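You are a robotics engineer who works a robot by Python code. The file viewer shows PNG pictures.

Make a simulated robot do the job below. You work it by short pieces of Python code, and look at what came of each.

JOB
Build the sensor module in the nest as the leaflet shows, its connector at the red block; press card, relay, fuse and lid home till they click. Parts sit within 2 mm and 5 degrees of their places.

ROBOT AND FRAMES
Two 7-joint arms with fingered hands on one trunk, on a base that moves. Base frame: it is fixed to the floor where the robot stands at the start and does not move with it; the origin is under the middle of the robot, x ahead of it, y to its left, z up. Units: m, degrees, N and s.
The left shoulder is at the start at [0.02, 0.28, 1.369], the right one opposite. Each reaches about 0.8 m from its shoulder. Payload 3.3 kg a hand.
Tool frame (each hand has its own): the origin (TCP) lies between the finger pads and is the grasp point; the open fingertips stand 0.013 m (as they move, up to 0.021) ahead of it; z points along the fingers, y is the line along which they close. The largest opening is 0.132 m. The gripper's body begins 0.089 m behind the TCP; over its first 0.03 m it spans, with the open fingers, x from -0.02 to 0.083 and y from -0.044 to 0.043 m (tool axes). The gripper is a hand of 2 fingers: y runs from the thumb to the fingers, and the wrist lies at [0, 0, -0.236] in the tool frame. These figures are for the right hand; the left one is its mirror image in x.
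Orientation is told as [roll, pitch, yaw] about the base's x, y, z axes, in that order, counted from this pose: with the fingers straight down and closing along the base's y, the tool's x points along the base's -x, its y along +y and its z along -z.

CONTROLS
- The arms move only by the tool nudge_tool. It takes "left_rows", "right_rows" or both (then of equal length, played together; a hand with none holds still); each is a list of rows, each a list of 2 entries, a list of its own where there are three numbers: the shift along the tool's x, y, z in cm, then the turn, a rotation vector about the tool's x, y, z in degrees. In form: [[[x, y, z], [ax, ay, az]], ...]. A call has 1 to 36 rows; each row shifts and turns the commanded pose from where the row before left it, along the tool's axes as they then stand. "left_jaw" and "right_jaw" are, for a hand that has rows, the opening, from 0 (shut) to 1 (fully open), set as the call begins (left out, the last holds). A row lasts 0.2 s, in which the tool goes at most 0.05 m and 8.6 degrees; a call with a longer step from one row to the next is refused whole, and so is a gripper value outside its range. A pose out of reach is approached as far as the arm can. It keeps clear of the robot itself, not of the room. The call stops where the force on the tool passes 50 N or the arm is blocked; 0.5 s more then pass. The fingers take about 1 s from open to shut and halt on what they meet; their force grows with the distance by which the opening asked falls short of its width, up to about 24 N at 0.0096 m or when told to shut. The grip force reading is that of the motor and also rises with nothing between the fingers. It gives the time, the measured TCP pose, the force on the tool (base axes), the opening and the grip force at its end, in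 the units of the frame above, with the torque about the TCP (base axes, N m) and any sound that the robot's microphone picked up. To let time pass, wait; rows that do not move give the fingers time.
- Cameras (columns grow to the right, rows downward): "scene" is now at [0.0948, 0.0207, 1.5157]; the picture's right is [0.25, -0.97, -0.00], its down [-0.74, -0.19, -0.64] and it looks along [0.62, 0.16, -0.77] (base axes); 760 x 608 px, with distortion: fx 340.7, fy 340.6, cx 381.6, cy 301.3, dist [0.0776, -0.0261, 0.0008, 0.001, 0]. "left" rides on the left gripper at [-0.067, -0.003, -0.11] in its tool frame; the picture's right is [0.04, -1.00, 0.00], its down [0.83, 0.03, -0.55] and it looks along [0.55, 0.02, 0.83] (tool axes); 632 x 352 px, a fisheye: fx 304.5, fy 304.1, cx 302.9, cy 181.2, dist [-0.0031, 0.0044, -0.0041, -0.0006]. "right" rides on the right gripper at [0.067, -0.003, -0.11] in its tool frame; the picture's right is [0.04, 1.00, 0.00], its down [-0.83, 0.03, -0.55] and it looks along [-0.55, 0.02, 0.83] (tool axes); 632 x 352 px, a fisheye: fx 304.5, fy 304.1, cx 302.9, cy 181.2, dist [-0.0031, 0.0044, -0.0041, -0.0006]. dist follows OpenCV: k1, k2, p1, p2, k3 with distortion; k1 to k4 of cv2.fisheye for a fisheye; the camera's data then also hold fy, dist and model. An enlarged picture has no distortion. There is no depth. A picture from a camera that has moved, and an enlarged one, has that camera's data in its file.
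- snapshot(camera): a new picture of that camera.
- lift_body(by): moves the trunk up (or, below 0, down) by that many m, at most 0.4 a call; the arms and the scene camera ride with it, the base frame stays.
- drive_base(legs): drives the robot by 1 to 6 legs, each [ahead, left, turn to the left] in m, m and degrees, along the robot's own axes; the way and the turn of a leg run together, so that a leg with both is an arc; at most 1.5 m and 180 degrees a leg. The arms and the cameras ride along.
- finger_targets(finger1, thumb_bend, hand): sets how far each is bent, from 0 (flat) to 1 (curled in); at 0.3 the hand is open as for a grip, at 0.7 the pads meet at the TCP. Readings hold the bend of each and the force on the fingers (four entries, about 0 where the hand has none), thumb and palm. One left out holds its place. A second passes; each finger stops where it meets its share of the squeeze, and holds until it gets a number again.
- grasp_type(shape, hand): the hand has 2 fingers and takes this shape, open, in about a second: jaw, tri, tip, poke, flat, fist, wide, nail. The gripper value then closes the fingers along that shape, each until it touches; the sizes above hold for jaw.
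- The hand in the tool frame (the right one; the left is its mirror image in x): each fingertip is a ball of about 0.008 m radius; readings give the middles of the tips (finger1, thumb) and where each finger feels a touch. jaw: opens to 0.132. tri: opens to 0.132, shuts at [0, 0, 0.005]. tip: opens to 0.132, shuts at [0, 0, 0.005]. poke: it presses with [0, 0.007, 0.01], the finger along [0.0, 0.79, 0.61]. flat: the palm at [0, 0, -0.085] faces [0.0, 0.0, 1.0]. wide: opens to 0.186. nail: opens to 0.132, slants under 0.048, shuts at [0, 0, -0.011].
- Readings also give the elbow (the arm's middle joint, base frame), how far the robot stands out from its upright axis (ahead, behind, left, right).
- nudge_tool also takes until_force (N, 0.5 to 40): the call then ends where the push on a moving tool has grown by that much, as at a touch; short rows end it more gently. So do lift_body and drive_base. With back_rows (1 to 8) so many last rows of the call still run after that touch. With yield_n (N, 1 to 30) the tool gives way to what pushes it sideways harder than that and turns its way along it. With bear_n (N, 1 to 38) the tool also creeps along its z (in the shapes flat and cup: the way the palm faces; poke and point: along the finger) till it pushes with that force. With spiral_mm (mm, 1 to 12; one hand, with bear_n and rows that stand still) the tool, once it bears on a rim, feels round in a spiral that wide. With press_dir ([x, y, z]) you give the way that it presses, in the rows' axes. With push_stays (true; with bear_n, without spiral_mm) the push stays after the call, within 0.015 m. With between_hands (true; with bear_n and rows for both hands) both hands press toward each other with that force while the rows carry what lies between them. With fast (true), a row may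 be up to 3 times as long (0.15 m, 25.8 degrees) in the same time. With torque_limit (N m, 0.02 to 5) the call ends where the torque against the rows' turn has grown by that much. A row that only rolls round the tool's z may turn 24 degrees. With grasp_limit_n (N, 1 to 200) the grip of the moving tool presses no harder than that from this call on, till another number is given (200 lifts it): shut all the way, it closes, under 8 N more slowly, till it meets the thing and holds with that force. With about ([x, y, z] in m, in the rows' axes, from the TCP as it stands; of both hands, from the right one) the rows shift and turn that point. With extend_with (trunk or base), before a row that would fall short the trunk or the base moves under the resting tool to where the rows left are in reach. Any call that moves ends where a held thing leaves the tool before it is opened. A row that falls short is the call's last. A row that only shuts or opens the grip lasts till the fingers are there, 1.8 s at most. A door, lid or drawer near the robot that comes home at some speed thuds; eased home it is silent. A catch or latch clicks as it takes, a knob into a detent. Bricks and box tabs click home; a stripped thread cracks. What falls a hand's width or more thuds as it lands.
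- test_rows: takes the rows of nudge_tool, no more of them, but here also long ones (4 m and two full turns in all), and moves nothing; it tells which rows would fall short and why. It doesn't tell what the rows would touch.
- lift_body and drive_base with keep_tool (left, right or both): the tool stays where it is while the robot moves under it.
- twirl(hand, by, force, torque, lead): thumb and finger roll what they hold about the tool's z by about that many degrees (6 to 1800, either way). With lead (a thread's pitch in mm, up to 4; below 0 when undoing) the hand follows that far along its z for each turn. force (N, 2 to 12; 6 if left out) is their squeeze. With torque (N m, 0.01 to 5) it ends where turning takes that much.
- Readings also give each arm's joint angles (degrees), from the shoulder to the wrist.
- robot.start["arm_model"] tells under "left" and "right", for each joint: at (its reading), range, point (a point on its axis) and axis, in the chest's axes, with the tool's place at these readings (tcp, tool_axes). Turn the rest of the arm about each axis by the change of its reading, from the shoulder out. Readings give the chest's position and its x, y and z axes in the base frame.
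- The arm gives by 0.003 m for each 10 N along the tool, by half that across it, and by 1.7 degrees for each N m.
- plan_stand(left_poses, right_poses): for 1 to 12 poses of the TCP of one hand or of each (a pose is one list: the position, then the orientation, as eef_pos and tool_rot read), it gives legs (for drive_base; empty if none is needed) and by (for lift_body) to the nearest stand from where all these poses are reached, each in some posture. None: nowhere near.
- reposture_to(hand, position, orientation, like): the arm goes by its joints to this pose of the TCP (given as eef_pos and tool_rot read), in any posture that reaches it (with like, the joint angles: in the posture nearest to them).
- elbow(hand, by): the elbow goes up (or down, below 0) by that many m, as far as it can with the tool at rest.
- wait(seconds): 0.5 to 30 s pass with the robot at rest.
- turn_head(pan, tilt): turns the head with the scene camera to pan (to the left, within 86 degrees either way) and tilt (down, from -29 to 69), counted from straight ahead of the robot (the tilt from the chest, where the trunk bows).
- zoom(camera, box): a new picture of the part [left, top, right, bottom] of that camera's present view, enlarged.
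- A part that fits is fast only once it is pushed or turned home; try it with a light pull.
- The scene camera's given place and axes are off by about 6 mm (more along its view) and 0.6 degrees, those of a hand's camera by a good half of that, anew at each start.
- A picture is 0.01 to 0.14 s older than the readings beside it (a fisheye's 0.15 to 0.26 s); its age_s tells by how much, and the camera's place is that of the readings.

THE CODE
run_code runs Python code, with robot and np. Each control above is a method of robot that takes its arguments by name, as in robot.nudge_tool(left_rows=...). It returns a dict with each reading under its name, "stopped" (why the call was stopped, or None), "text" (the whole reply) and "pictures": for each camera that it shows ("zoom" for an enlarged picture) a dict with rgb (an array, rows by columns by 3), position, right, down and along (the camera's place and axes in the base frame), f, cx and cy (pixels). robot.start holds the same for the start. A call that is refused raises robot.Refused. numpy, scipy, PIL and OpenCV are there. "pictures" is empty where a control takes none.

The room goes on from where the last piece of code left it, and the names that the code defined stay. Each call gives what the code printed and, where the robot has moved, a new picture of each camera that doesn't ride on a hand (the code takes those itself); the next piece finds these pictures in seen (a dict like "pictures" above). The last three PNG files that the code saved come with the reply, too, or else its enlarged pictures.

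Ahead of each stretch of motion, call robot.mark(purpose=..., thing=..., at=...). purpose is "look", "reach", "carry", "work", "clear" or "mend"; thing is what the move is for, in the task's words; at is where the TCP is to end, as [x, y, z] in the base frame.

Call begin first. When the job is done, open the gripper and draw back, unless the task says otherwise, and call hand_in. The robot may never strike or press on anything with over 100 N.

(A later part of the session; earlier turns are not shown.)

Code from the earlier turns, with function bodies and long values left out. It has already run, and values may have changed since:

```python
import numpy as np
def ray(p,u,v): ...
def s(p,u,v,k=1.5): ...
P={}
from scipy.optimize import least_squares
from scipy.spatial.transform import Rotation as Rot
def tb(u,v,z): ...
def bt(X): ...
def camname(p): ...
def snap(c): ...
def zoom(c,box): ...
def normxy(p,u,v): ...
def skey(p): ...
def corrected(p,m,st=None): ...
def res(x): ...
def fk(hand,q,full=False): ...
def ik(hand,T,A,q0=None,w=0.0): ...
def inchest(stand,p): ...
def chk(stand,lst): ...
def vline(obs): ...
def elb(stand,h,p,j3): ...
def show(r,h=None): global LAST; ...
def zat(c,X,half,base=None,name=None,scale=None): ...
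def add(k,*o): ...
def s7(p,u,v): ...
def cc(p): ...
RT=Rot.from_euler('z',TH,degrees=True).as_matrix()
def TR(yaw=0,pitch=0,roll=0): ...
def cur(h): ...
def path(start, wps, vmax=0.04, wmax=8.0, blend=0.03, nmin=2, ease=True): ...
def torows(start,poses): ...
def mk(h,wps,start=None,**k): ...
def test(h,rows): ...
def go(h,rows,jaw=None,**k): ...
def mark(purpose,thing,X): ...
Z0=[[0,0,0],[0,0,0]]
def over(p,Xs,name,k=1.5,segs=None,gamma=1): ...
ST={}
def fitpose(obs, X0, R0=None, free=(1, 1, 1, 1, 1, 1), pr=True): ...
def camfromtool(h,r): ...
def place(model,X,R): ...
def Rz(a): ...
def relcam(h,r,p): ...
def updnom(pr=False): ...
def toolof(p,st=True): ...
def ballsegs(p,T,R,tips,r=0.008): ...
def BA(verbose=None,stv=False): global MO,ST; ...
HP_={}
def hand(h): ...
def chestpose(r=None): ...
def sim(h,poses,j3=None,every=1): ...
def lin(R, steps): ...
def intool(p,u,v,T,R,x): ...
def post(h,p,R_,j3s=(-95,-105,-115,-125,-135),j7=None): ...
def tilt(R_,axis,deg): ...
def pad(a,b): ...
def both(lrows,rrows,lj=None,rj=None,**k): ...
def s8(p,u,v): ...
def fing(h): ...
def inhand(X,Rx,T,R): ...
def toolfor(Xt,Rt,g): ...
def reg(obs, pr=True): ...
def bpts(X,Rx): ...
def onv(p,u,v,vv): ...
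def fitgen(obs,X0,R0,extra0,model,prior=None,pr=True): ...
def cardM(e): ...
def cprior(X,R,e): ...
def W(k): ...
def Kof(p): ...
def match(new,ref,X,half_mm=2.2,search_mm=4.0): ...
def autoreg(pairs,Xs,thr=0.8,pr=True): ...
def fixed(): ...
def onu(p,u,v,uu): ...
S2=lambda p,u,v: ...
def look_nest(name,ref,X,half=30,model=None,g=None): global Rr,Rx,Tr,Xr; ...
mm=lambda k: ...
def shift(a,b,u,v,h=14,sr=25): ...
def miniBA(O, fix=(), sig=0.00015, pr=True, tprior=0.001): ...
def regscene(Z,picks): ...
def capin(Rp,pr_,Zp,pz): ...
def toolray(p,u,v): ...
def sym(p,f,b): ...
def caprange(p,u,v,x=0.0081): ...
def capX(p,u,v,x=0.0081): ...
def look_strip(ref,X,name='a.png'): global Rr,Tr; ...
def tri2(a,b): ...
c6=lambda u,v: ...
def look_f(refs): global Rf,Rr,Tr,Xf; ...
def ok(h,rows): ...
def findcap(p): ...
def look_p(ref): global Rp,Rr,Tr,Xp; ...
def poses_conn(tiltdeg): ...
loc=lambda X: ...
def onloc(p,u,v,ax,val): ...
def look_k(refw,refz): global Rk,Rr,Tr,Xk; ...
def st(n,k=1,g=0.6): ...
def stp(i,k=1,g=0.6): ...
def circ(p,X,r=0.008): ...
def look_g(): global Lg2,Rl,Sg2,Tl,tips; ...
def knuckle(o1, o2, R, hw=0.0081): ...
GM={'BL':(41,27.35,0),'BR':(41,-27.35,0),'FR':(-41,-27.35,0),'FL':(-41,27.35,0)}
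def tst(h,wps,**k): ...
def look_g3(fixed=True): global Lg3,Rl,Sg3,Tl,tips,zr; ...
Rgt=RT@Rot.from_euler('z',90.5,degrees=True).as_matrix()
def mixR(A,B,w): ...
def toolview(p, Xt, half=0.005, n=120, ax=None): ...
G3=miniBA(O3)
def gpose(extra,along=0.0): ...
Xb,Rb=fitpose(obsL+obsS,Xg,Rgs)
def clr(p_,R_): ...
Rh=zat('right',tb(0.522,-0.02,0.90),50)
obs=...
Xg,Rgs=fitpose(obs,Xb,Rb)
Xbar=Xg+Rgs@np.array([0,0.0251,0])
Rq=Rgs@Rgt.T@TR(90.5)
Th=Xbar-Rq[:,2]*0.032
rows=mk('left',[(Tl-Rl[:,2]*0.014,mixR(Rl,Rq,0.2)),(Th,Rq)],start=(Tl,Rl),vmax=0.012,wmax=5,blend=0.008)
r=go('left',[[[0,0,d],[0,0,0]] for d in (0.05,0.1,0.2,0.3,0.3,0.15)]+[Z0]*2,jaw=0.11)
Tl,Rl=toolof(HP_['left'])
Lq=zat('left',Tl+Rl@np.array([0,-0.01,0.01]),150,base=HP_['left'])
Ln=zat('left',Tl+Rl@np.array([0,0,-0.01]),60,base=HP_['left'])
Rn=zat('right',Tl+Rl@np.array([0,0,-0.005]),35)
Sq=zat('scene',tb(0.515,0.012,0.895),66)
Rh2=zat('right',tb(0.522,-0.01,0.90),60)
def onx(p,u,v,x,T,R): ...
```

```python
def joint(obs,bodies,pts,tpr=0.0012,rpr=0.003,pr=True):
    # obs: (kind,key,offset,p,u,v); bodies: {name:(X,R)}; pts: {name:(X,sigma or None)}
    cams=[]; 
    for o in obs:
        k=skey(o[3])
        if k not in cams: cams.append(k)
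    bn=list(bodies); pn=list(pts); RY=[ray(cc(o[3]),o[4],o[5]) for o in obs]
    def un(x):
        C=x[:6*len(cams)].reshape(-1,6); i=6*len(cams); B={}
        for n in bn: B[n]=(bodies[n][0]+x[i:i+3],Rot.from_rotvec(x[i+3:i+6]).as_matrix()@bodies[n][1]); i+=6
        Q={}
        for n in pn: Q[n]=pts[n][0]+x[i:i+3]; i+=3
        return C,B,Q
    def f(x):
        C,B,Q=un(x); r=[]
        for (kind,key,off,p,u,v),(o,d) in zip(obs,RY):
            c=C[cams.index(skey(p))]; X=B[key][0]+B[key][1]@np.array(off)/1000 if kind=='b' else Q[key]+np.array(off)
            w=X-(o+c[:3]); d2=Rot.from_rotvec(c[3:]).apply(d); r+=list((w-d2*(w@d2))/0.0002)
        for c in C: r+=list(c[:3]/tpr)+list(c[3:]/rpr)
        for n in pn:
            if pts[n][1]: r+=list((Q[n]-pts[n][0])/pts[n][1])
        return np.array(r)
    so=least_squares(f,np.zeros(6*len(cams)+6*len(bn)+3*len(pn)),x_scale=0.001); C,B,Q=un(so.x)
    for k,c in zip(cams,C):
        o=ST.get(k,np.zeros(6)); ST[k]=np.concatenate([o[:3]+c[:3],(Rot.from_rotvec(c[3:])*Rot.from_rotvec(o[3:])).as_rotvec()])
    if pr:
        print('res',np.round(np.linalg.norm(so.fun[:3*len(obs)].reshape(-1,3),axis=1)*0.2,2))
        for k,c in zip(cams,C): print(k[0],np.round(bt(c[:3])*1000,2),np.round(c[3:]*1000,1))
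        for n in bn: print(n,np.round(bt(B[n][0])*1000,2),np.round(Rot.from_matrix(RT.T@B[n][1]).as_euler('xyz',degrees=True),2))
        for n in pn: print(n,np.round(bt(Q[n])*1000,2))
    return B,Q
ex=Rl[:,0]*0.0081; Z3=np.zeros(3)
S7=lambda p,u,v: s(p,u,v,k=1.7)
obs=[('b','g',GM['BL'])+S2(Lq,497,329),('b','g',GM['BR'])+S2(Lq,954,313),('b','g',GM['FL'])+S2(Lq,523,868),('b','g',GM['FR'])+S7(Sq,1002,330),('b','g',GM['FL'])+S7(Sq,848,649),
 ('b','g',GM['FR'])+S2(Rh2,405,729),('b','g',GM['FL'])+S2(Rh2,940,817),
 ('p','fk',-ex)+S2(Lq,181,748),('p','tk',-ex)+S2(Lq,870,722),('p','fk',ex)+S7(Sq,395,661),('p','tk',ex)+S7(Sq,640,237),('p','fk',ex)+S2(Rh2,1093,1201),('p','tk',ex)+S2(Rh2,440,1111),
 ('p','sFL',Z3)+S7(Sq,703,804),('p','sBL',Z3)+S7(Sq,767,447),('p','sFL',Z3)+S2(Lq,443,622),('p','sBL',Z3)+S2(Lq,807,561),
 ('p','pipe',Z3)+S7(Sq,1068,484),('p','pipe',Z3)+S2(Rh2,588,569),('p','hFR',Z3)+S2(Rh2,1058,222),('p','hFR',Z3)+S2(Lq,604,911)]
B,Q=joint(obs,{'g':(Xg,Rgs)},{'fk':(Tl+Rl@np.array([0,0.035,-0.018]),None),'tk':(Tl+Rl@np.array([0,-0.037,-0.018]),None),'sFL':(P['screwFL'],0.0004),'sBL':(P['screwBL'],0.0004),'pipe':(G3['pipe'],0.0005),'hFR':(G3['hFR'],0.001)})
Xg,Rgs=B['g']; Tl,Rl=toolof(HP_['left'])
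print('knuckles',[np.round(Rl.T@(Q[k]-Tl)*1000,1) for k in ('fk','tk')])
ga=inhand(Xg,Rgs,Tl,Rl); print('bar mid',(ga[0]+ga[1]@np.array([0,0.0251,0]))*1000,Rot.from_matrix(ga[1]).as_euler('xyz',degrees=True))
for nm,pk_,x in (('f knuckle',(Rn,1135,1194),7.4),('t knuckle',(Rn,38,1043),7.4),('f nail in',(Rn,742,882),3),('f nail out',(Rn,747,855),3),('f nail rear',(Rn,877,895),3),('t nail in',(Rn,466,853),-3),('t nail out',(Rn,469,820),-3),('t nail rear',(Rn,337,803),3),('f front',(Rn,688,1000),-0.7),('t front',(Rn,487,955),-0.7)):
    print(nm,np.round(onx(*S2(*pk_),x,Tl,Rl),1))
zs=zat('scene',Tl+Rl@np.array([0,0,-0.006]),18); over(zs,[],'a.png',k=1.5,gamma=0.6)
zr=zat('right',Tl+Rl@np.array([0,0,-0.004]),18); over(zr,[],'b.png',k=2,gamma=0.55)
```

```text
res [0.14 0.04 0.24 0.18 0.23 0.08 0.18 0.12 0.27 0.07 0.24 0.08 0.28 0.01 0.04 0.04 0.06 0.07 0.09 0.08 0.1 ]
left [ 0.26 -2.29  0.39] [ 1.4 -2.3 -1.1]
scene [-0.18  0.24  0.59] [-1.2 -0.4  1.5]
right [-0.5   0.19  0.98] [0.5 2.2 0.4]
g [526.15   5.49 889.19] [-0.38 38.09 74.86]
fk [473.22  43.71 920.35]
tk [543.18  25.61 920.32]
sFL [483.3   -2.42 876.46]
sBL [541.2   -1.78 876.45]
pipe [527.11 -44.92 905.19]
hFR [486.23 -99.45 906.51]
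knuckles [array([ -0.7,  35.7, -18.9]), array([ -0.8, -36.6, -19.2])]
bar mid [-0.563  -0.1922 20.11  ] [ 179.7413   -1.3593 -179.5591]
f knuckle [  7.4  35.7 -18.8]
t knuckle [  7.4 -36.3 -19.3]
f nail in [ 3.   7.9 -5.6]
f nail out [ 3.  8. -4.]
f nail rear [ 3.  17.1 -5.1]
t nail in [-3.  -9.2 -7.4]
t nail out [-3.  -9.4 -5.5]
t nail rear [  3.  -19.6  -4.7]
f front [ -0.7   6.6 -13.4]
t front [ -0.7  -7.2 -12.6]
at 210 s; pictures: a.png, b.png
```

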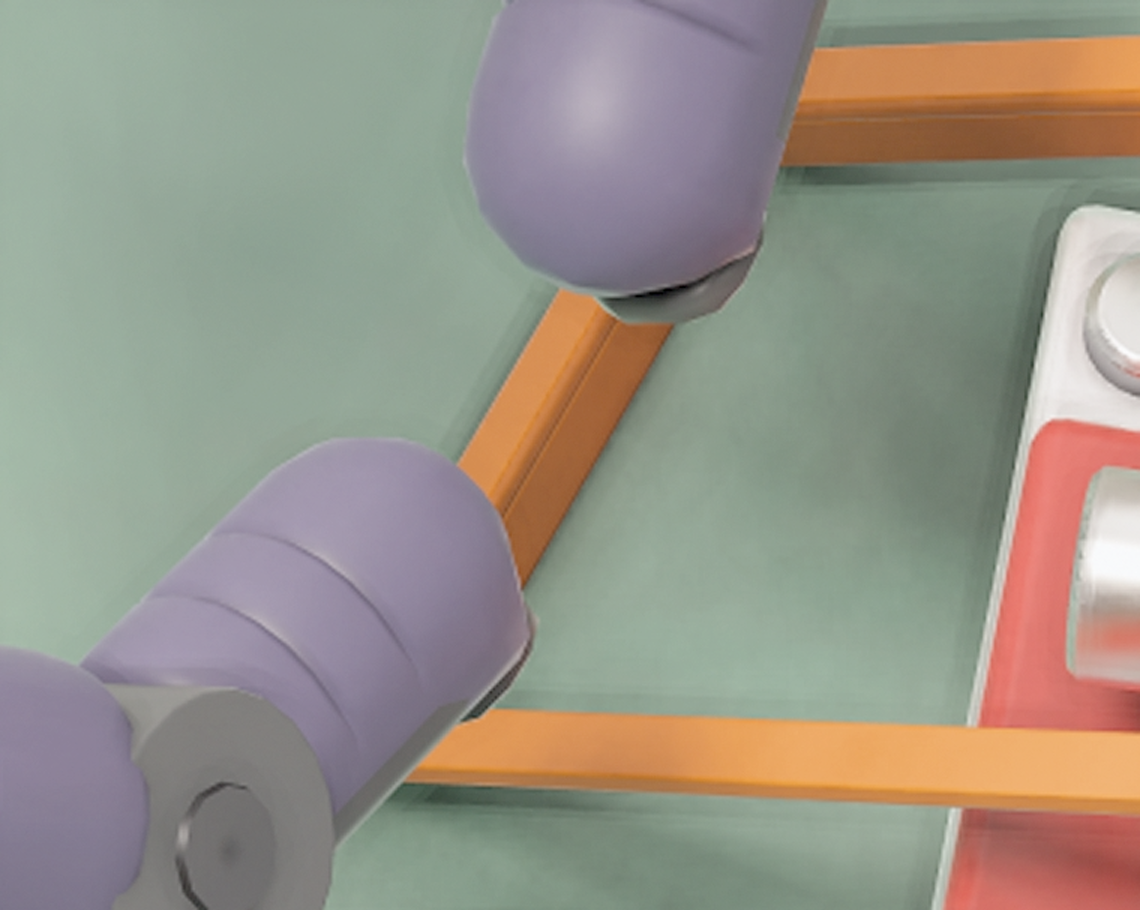

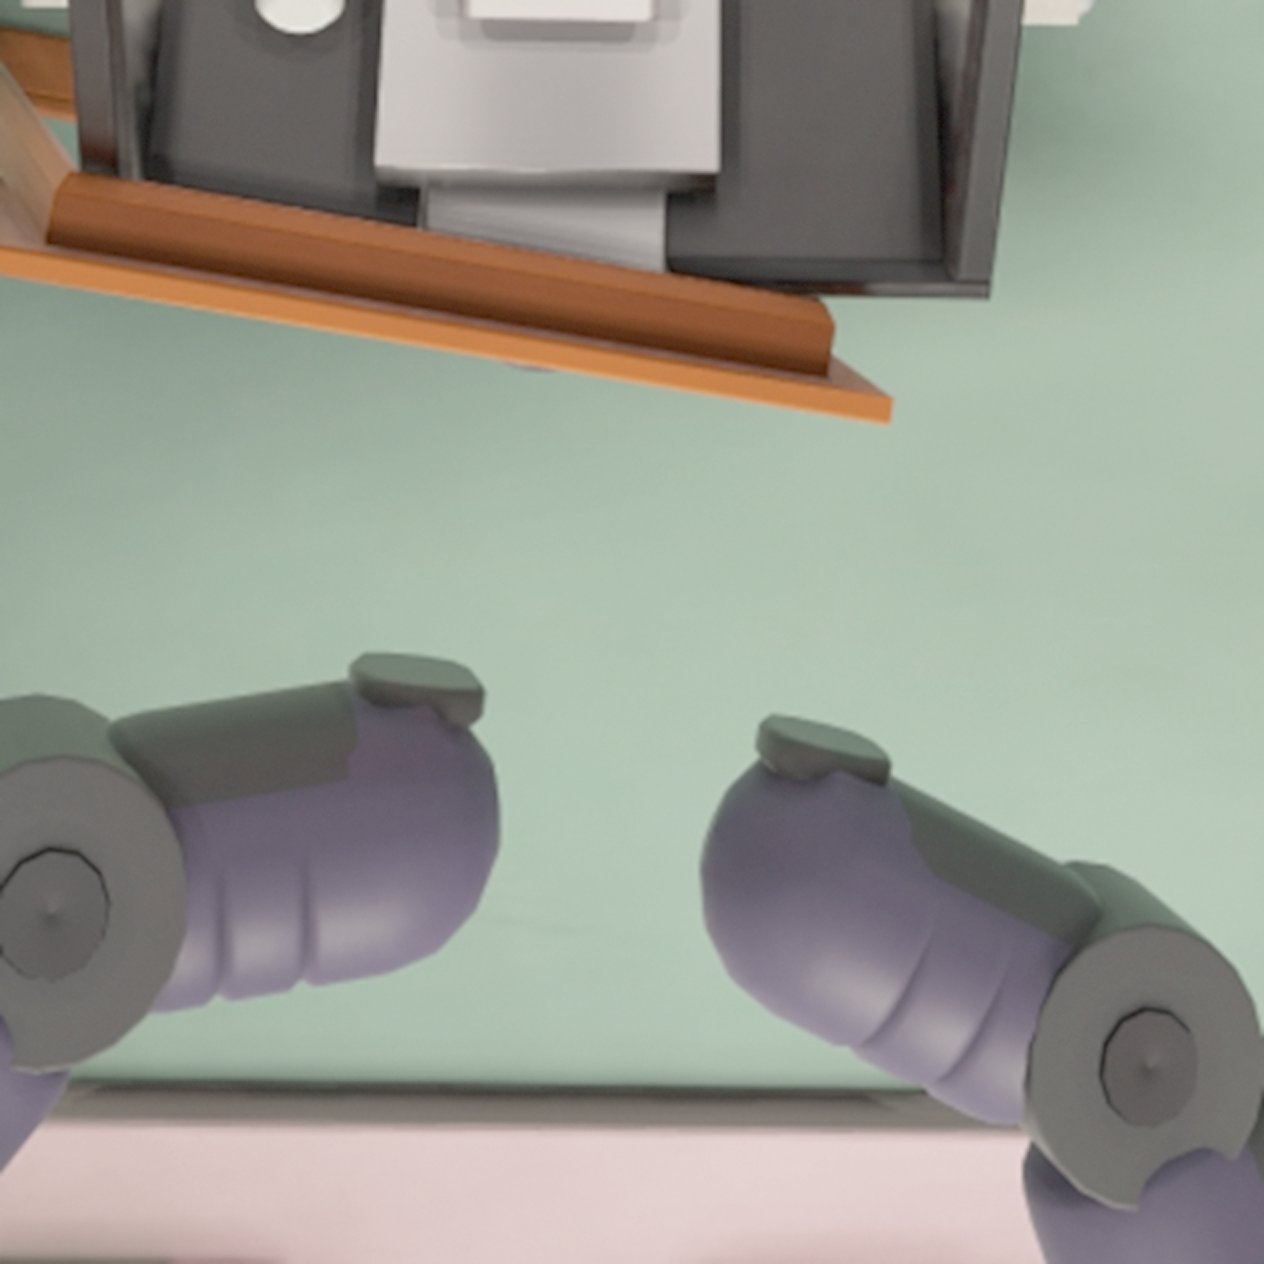

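```python
st_=np.array([0.2,0.45,0.6,0.6,0.5,0.35,0.2]); st_*=2.91/st_.sum()
rows=[[[0,0,round(float(d),4)],[0,0,0]] for d in st_]
for i in range(4): rows[i][1]=[0,-0.33,0.1]
r=go('left',rows+[Z0]*3,until_force=3); fing('left')
GF=[(41,27.35,0),(41,-27.35,0),(-41,27.35,0),(36.5,25,0),(36.5,-25,0),(-36.5,25,0),(36.5,22.9,0),(36.5,-22.9,0)]
Lqr=Lq
def look_n():
    global Tl,Rl,Lq,Sq,Rn
    hand('left'); Tl,Rl=toolof(HP_['left'])
    Lq=zat('left',Tl+Rl@np.array([-0.008,-0.015,-0.009]),170,base=HP_['left'])
    Sq=zat('scene',tb(0.515,0.008,0.892),60); Rn=zat('right',Tl+Rl@np.array([0,-0.005,-0.009]),40)
    over(Lq,[],'a.png',k=2,gamma=0.6); over(Sq,[],'b.png',k=1.7,gamma=0.6); over(Rn,[],'c.png',k=2,gamma=0.55)
look_n()
autoreg((Lq,Lqr),[Xg+Rgs@np.array(m)/1000 for m in GF]+[P['screwBL'],P['screwFL']])
Tl,Rl=toolof(HP_['left']); ga=inhand(Xg,Rgs,Tl,Rl); print('bar mid',(ga[0]+ga[1]@np.array([0,0.0251,0]))*1000,Rot.from_matrix(ga[1]).as_euler('xyz',degrees=True))
```

```text
t 212.6 stopped: None
  left tab [0.5007 0.0088 0.8823] rot [ 0.4  35.1  75.45] F [-0.3, 0.4, -0.1] M [-0.04, -0.01, 0.04] w 0.0143 gf 0.0
    q [100.4, 32.5, -109.8, 115.6, -39.8, 11.0, -16.3] elbow [0.4846 0.3649 1.1945] tips [[-0.0003, 0.0149, -0.0116], [-0.0001, -0.0157, -0.0118]]
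   ["left joints allow a turn about the tool's z of: [160.0, -190.0]", 'stops so far: 1']
   chest [ 0.187  -0.0321  1.1652]
   fingers [0.0, 0.0, 0.0, 0.0, 0.0, 0.1] touch None meanF [0.14, -0.16, 0.12]
autoreg left 6 pts rms 0.091 [ 0.88 -1.45 -0.56] [-0.  -0.6 -0.2]
bar mid [ 0.5353 -0.4209 -8.0059] [ 179.7611   -2.8752 -179.4836]
at 213 s; pictures: scene, a.png, b.png, c.png
```

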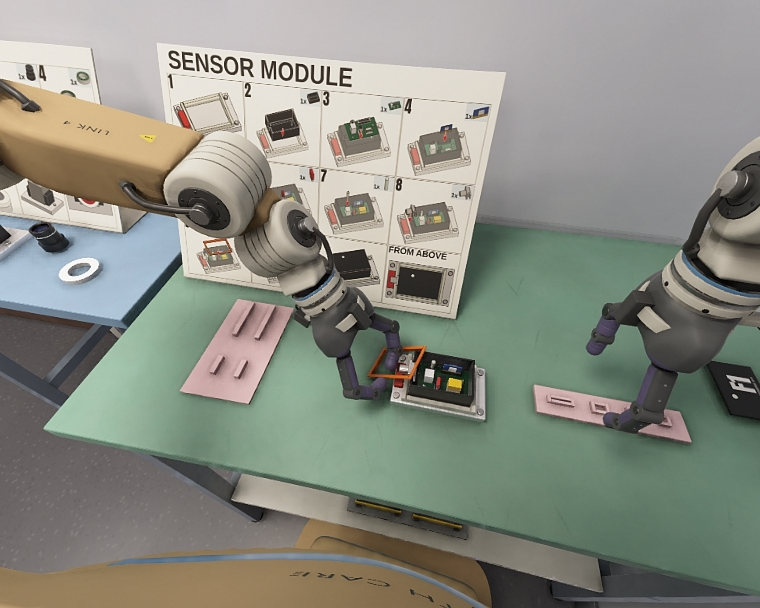

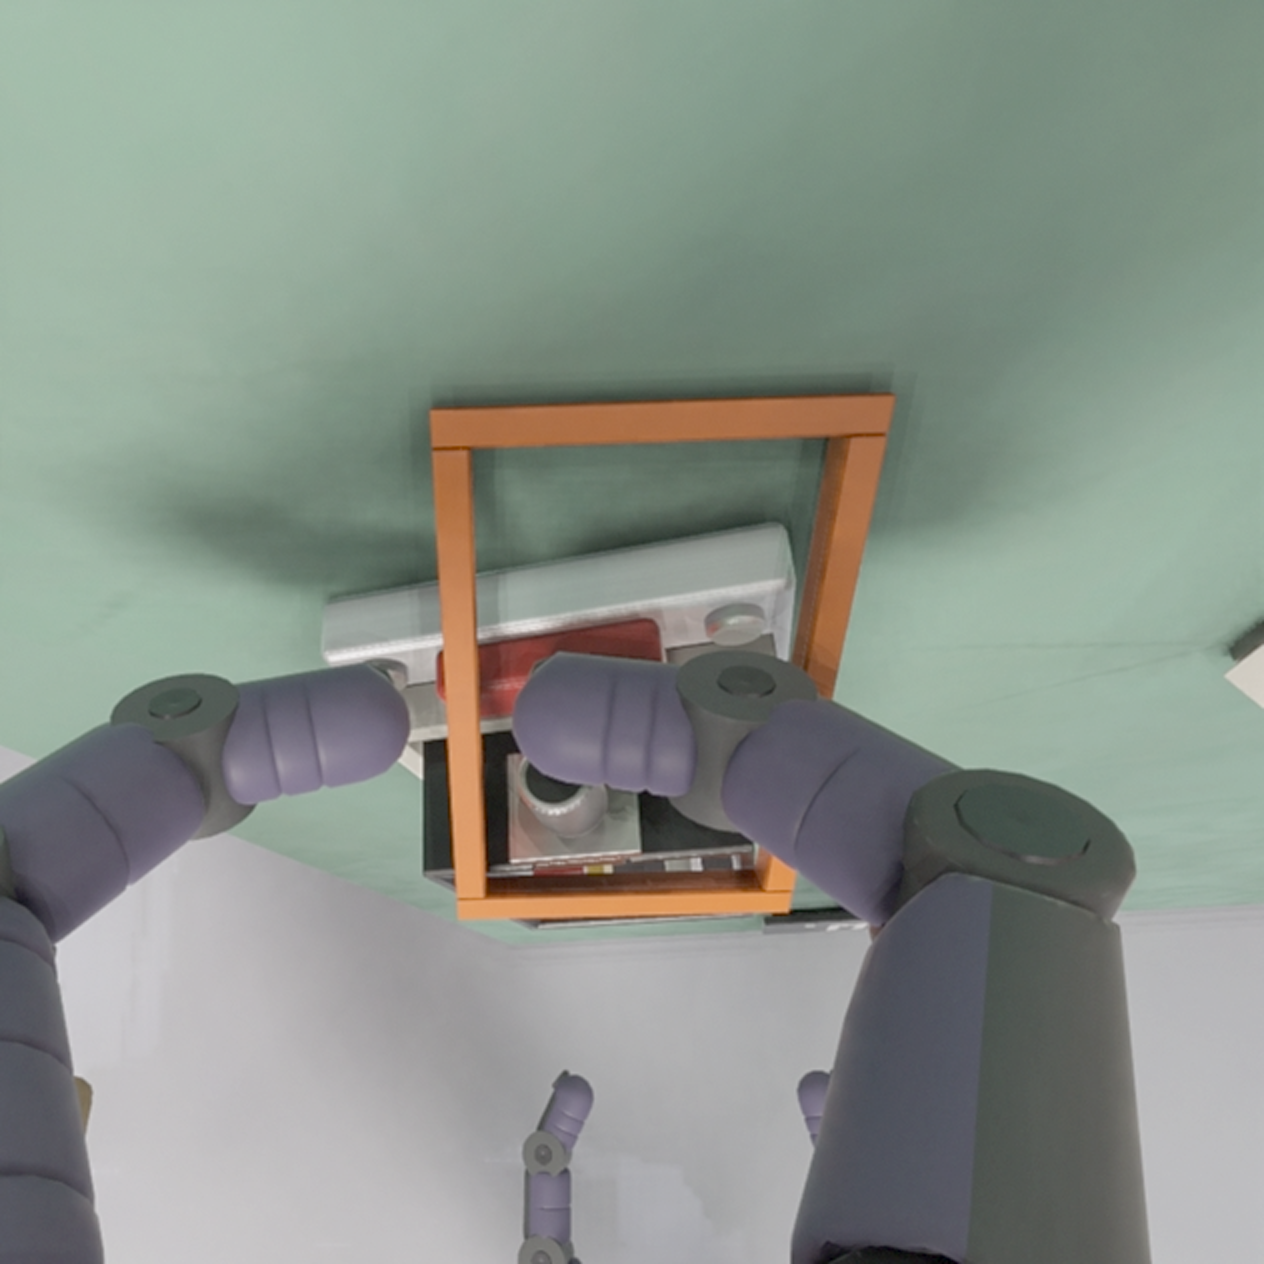

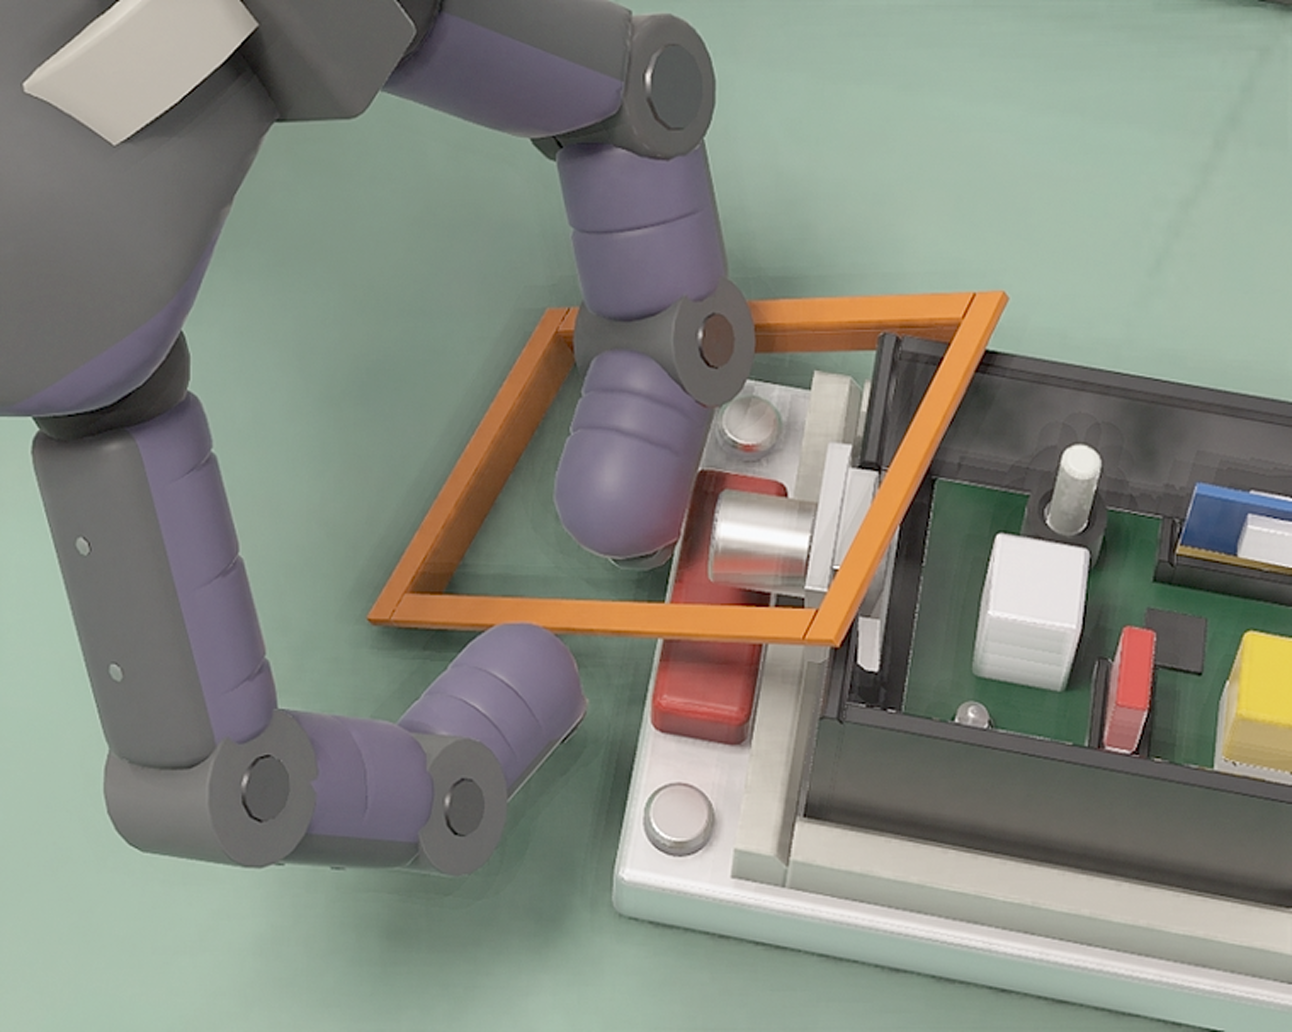

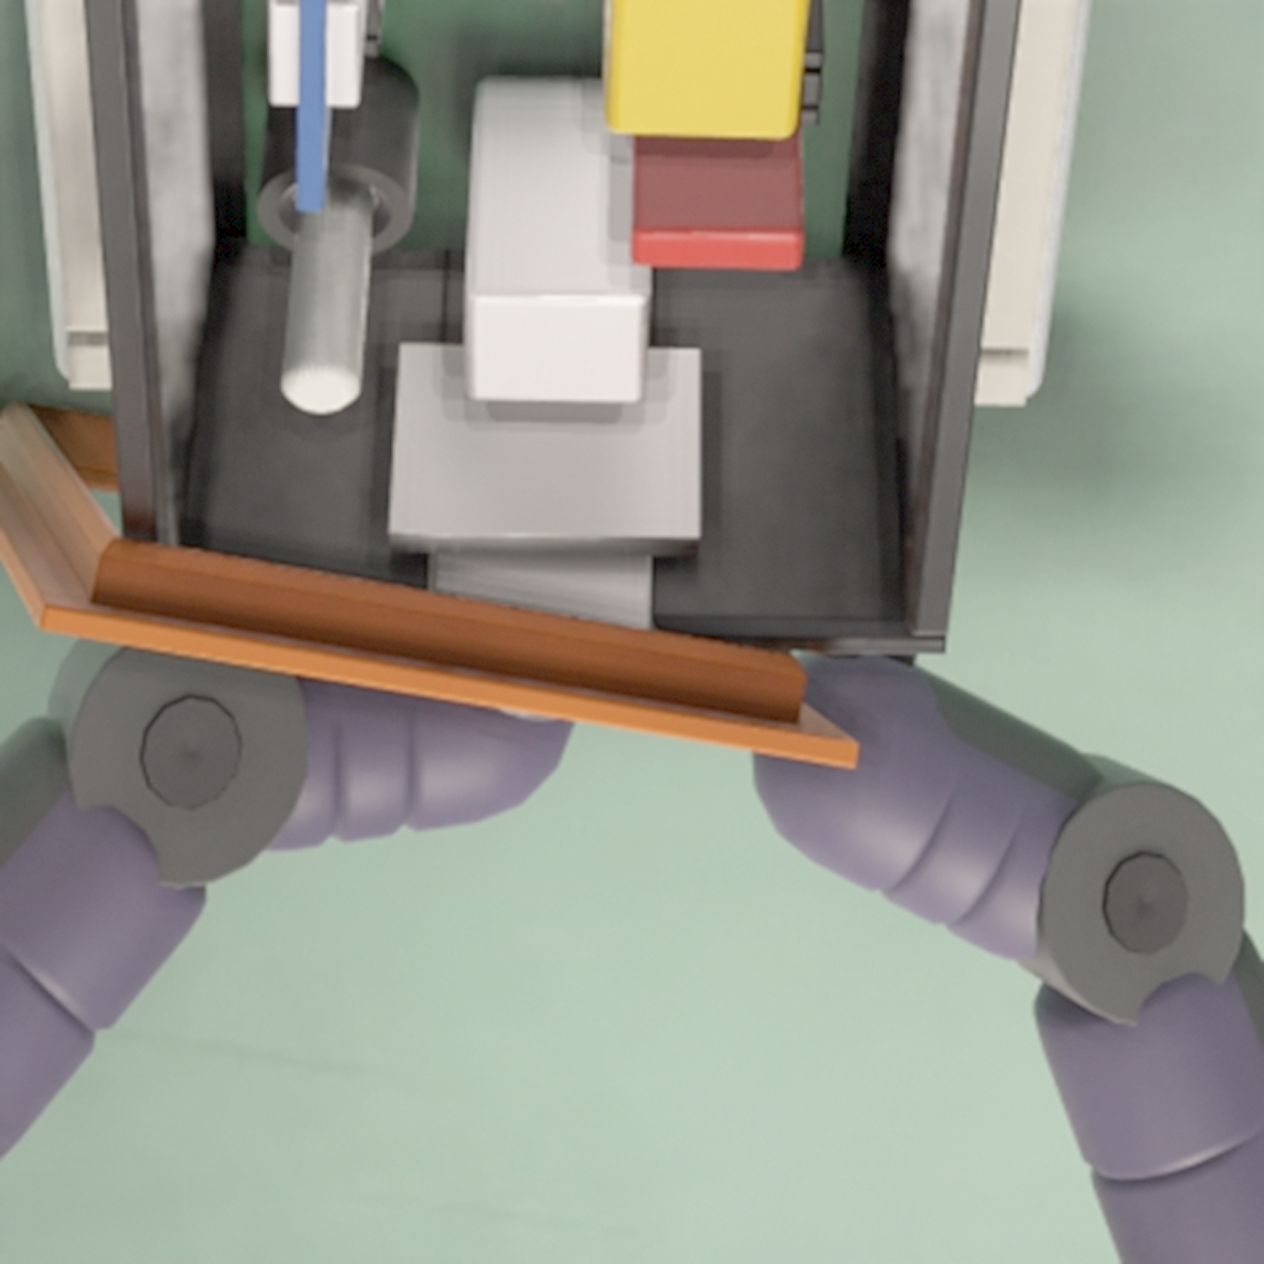

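```python
ex=Rl[:,0]*0.0081
obs=[('b','g',GM['BL'])+S2(Lq,431,411),('b','g',GM['BR'])+S2(Lq,893,393),('b','g',GM['FL'])+S2(Lq,460,919),('b','g',GM['FR'])+S2(Lq,789,912),
 ('b','g',GM['BL'])+S7(Sq,369,620),('b','g',GM['BR'])+S7(Sq,550,309),('b','g',GM['FR'])+S7(Sq,1005,292),('b','g',GM['FL'])+S7(Sq,838,641),
 ('b','g',GM['FR'])+S2(Rn,44,629),('b','g',GM['FL'])+S2(Rn,857,769),
 ('p','fk',-ex)+S2(Lq,174,703),('p','tk',-ex)+S2(Lq,746,681),('p','fk',ex)+S7(Sq,464,807),('p','tk',ex)+S7(Sq,715,339),('p','fk',ex)+S2(Rn,1145,903),('p','tk',ex)+S2(Rn,191,752),
 ('p','sFL',Z3)+S7(Sq,679,814),('p','pipe',Z3)+S7(Sq,1080,462),('p','pipe',Z3)+S2(Rn,321,390)]
B,Q=joint(obs,{'g':(Xg,Rgs)},{'fk':(Tl+Rl@np.array([0,0.035,-0.018]),None),'tk':(Tl+Rl@np.array([0,-0.037,-0.018]),None),'sFL':(P['screwFL'],0.0003),'pipe':(Q['pipe'],0.0003)})
Xg,Rgs=B['g']; Tl,Rl=toolof(HP_['left'])
print('knuckles',[np.round(Rl.T@(Q[k]-Tl)*1000,1) for k in ('fk','tk')])
ga=inhand(Xg,Rgs,Tl,Rl); print('bar mid',(ga[0]+ga[1]@np.array([0,0.0251,0]))*1000,Rot.from_matrix(ga[1]).as_euler('xyz',degrees=True))
Rq=Rgs@Rgt.T@TR(90.5); print(Rot.from_matrix(Rl.T@Rq).as_rotvec(degrees=True))
```

```text
res [0.19 0.11 0.07 0.21 0.12 0.12 0.31 0.13 0.19 0.07 0.12 0.27 0.06 0.27 0.09 0.2  0.01 0.07 0.08]
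left [-0.06 -0.37 -0.19] [ 2.5 -0.8 -1.5]
scene [-0.05  0.06  0.51] [-0.9  0.1  1.1]
right [-0.46  0.07  0.96] [0.7 0.7 0.4]
g [526.12   5.59 889.03] [-0.16 38.26 75.1 ]
fk [468.75  28.16 897.2 ]
tk [538.72  10.11 897.19]
sFL [483.37  -2.45 876.32]
pipe [527.16 -44.88 905.12]
knuckles [array([ -0.7,  35.7, -19.3]), array([ -0.9, -36.6, -19.6])]
bar mid [ 0.5102 -0.4594 -8.4938] [ 179.8387   -3.1769 -179.7822]
[0.1553 3.1772 0.2132]
at 213 s; pictures: none, as the robot has not moved
```

```python
r=go('left',[[[0.03,0,0.05],[0.08,1.6,0.1]],[[0.03,0,0.05],[0.08,1.55,0.1]]]+[Z0]*2)
hand('left'); Tl,Rl=toolof(HP_['left']); Lt=zat('left',Tl+Rl@np.array([-0.008,-0.015,-0.009]),170,base=HP_['left'])
autoreg((Lt,Lq),[Xg+Rgs@np.array(m)/1000 for m in GF+[(-41,-27.35,0),(-36.5,-25,0)]])
Tl,Rl=toolof(HP_['left']); ga=inhand(Xg,Rgs,Tl,Rl); bm=(ga[0]+ga[1]@np.array([0,0.0251,0]))*1000; print('bar mid',bm,Rot.from_matrix(ga[1]).as_euler('xyz',degrees=True))
if abs(bm[2]+9.5)<0.6 and abs(bm[1]+0.2)<1.0:
    r=go('left',[Z0]*4,jaw=0.0,grasp_limit_n=5); fing('left')
    look_n()
```

```text
t 213.5 stopped: None
  left tab [0.5005 0.0102 0.8819] rot [-0.1  38.2  75.25] F [-0.1, 0.2, -0.2] M [0.01, -0.02, 0.01] w 0.0143 gf 0.0
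    q [99.9, 34.6, -111.2, 115.8, -36.1, 12.0, -18.4] elbow [0.4792 0.3771 1.185 ] tips [[-0.0003, 0.0149, -0.0116], [-0.0001, -0.0157, -0.0118]]
   ["left joints allow a turn about the tool's z of: [160.0, -200.0]", 'stops so far: 1']
   chest [ 0.186  -0.0315  1.1622]
autoreg left 8 pts rms 0.121 [-0.54 -1.66 -1.1 ] [ 1.1 -1.2 -1. ]
bar mid [ 1.0123 -0.6531 -9.0395] [-179.8948   -0.0232 -179.9563]
t 214.9 stopped: None
  left tab [0.5008 0.0098 0.8823] rot [-0.1  38.2  75.25] F [-0.4, 0.6, -0.1] M [0.01, 0.0, 0.01] w 0.0002 gf 4.7
    q [99.9, 34.6, -111.2, 115.7, -36.2, 12.0, -18.3] elbow [0.4793 0.3762 1.1887] tips [[-0.0005, 0.006, -0.0123], [0.0001, -0.0089, -0.0118]]
   ["left joints allow a turn about the tool's z of: [160.0, -200.0]", 'stops so far: 1']
   chest [ 0.1859 -0.0314  1.1622]
   fingers [4.9, 0.1, 0.1, 0.0, 3.7, 0.0] touch [[-0.0008, 0.0011, -0.0061], [-0.002, -0.0026, -0.0054]] meanF [0.03, 0.78, 0.44]
at 215 s; pictures: scene, a.png, b.png, c.png
```

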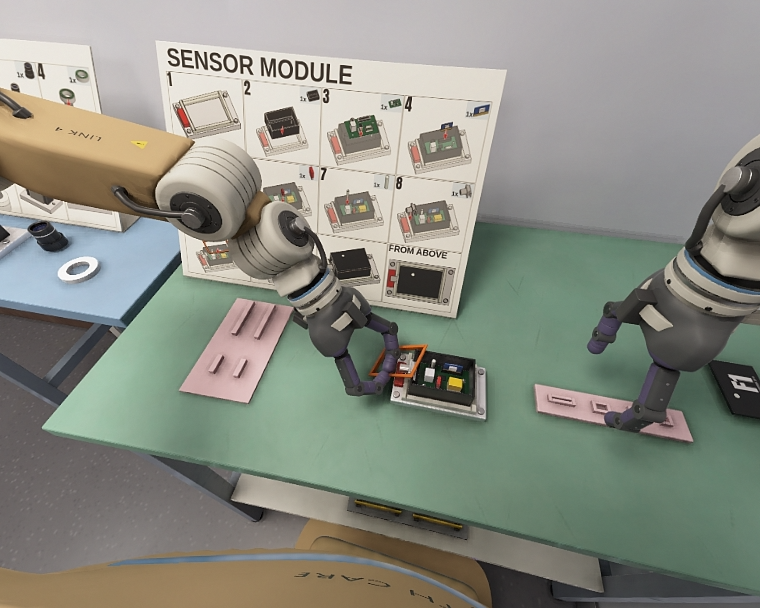

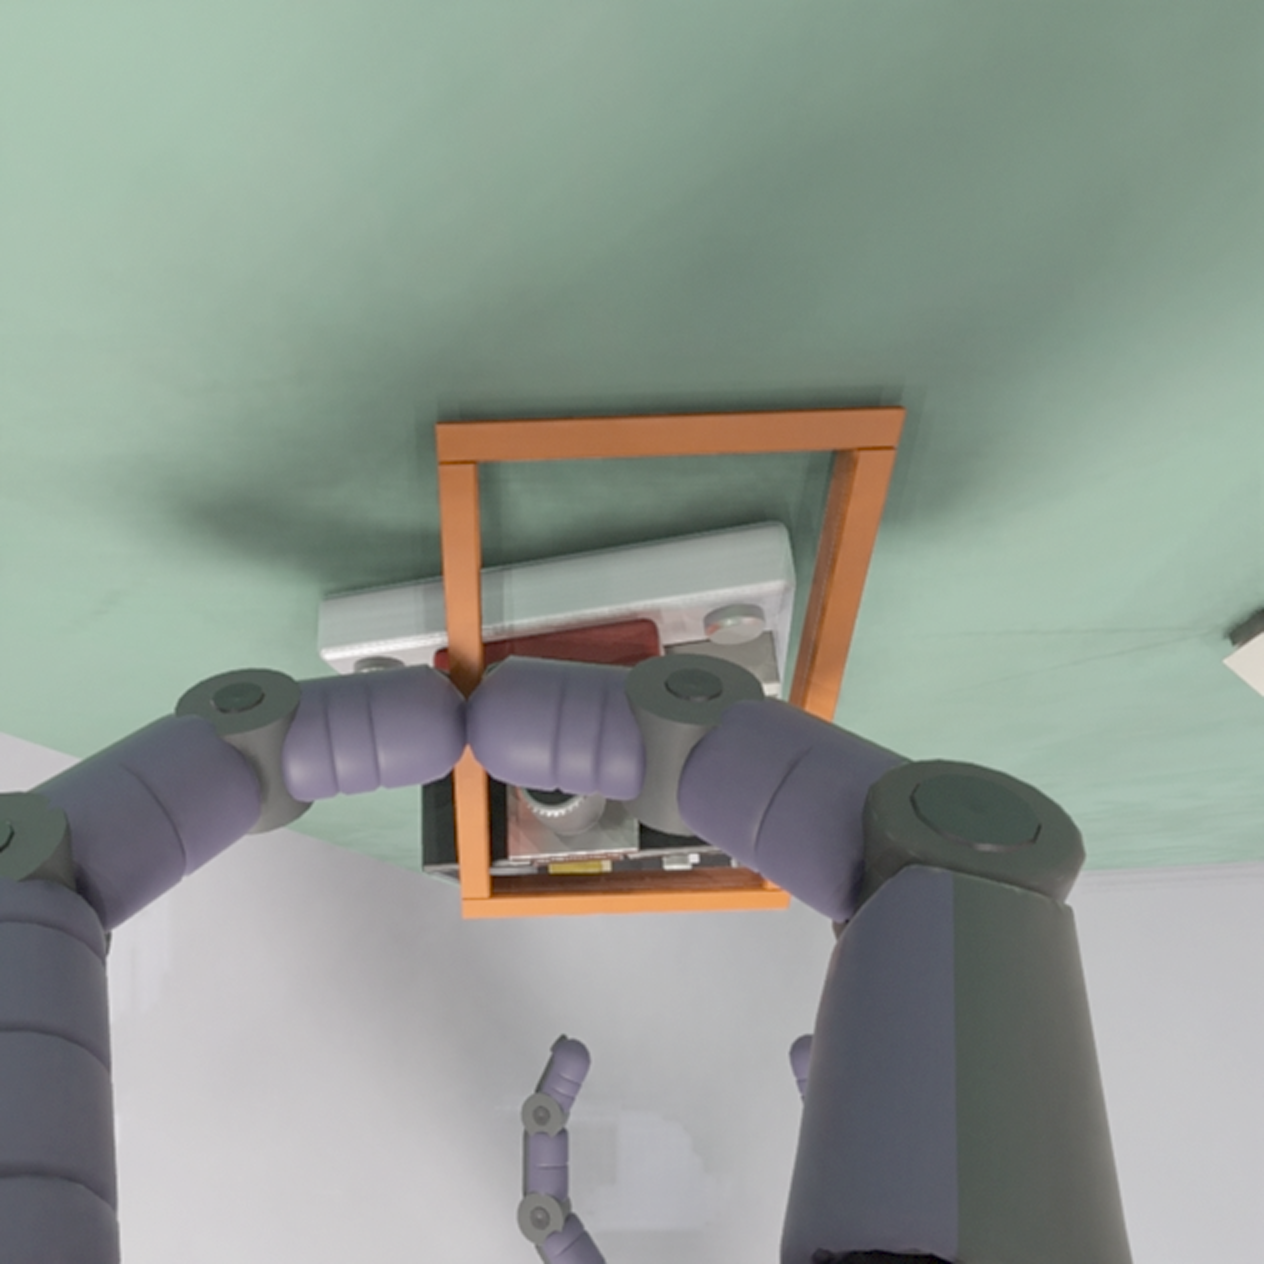

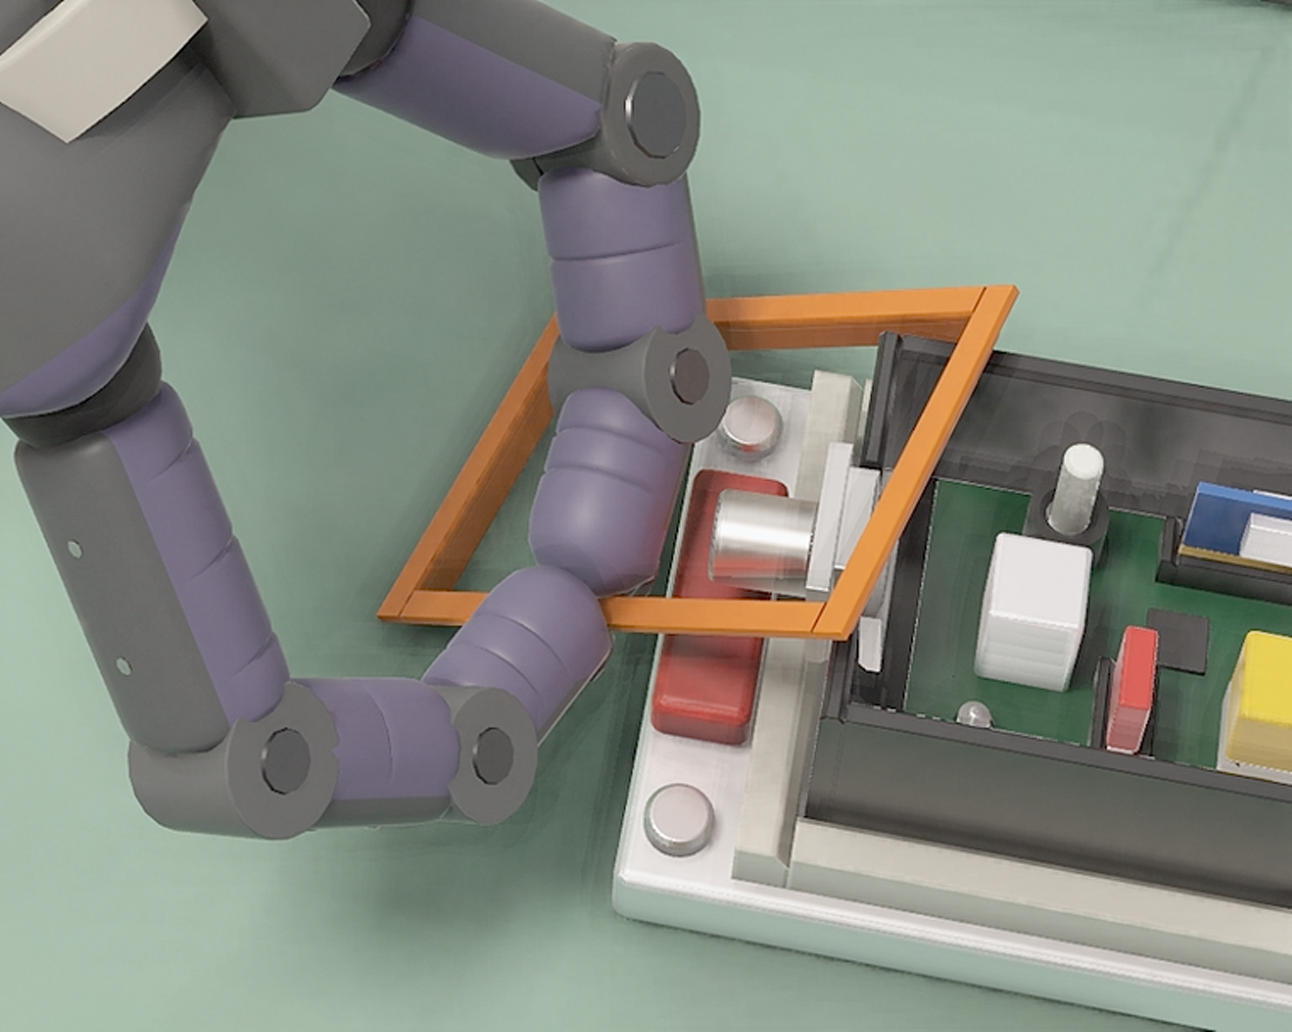

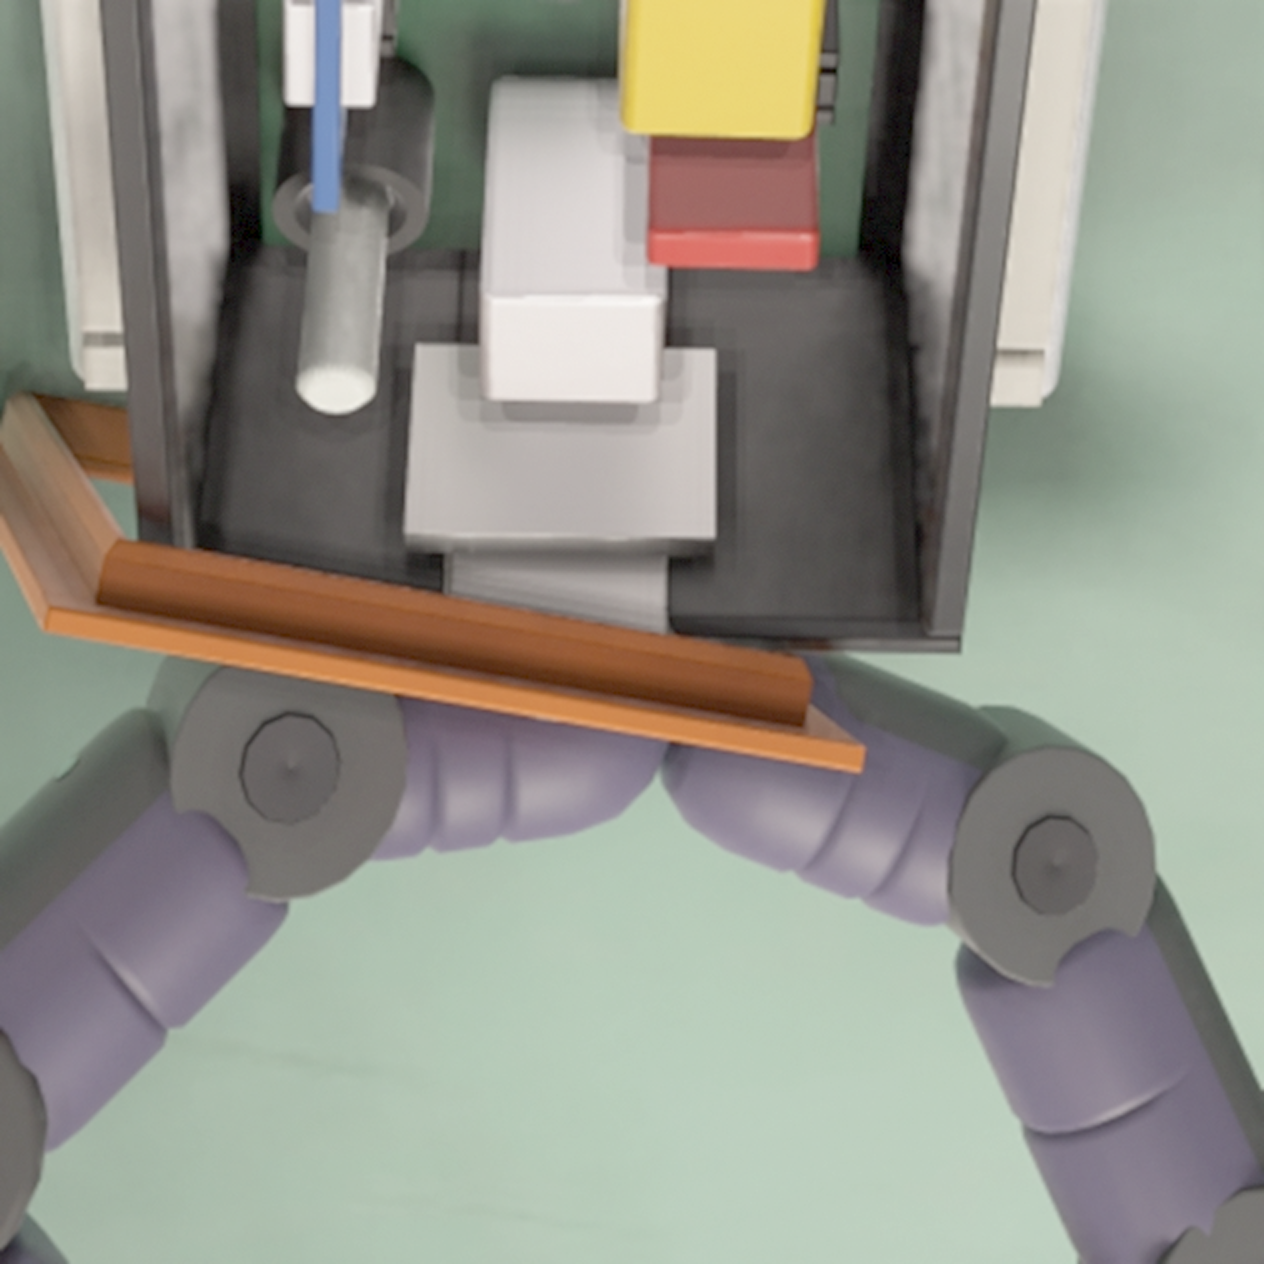

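```python
Lq_a=Lq
mark('carry','gasket',tb(0.4876,-0.059,0.905))
r=go('left',lin(Rl,[(0,0.2,1),(0,0.4,2),(0,0.4,2.5),(0,0.3,1.5)])+[Z0]*3); fing('left')
look_n()
```

```text
t 216.4 stopped: None
  left tab [0.5001 0.0093 0.8865] rot [-0.1  38.2  75.25] F [0.1, -0.2, 0.8] M [-0.02, 0.0, -0.03] w 0.0 gf 5.6
    q [100.7, 34.9, -110.7, 116.2, -36.7, 12.6, -17.7] elbow [0.476  0.3773 1.1897] tips [[-0.0005, 0.006, -0.0123], [0.0001, -0.0089, -0.0118]]
   ["left joints allow a turn about the tool's z of: [160.0, -190.0]", 'stops so far: 1']
   chest [ 0.186  -0.0315  1.1622]
   fingers [4.7, 0.0, 0.0, 0.1, 3.2, 0.1] touch [[-0.0014, 0.0008, -0.0057], [0.0006, -0.0031, -0.0043]] meanF [0.3, -0.3, -0.19]
at 216 s; pictures: scene, a.png, b.png, c.png
```

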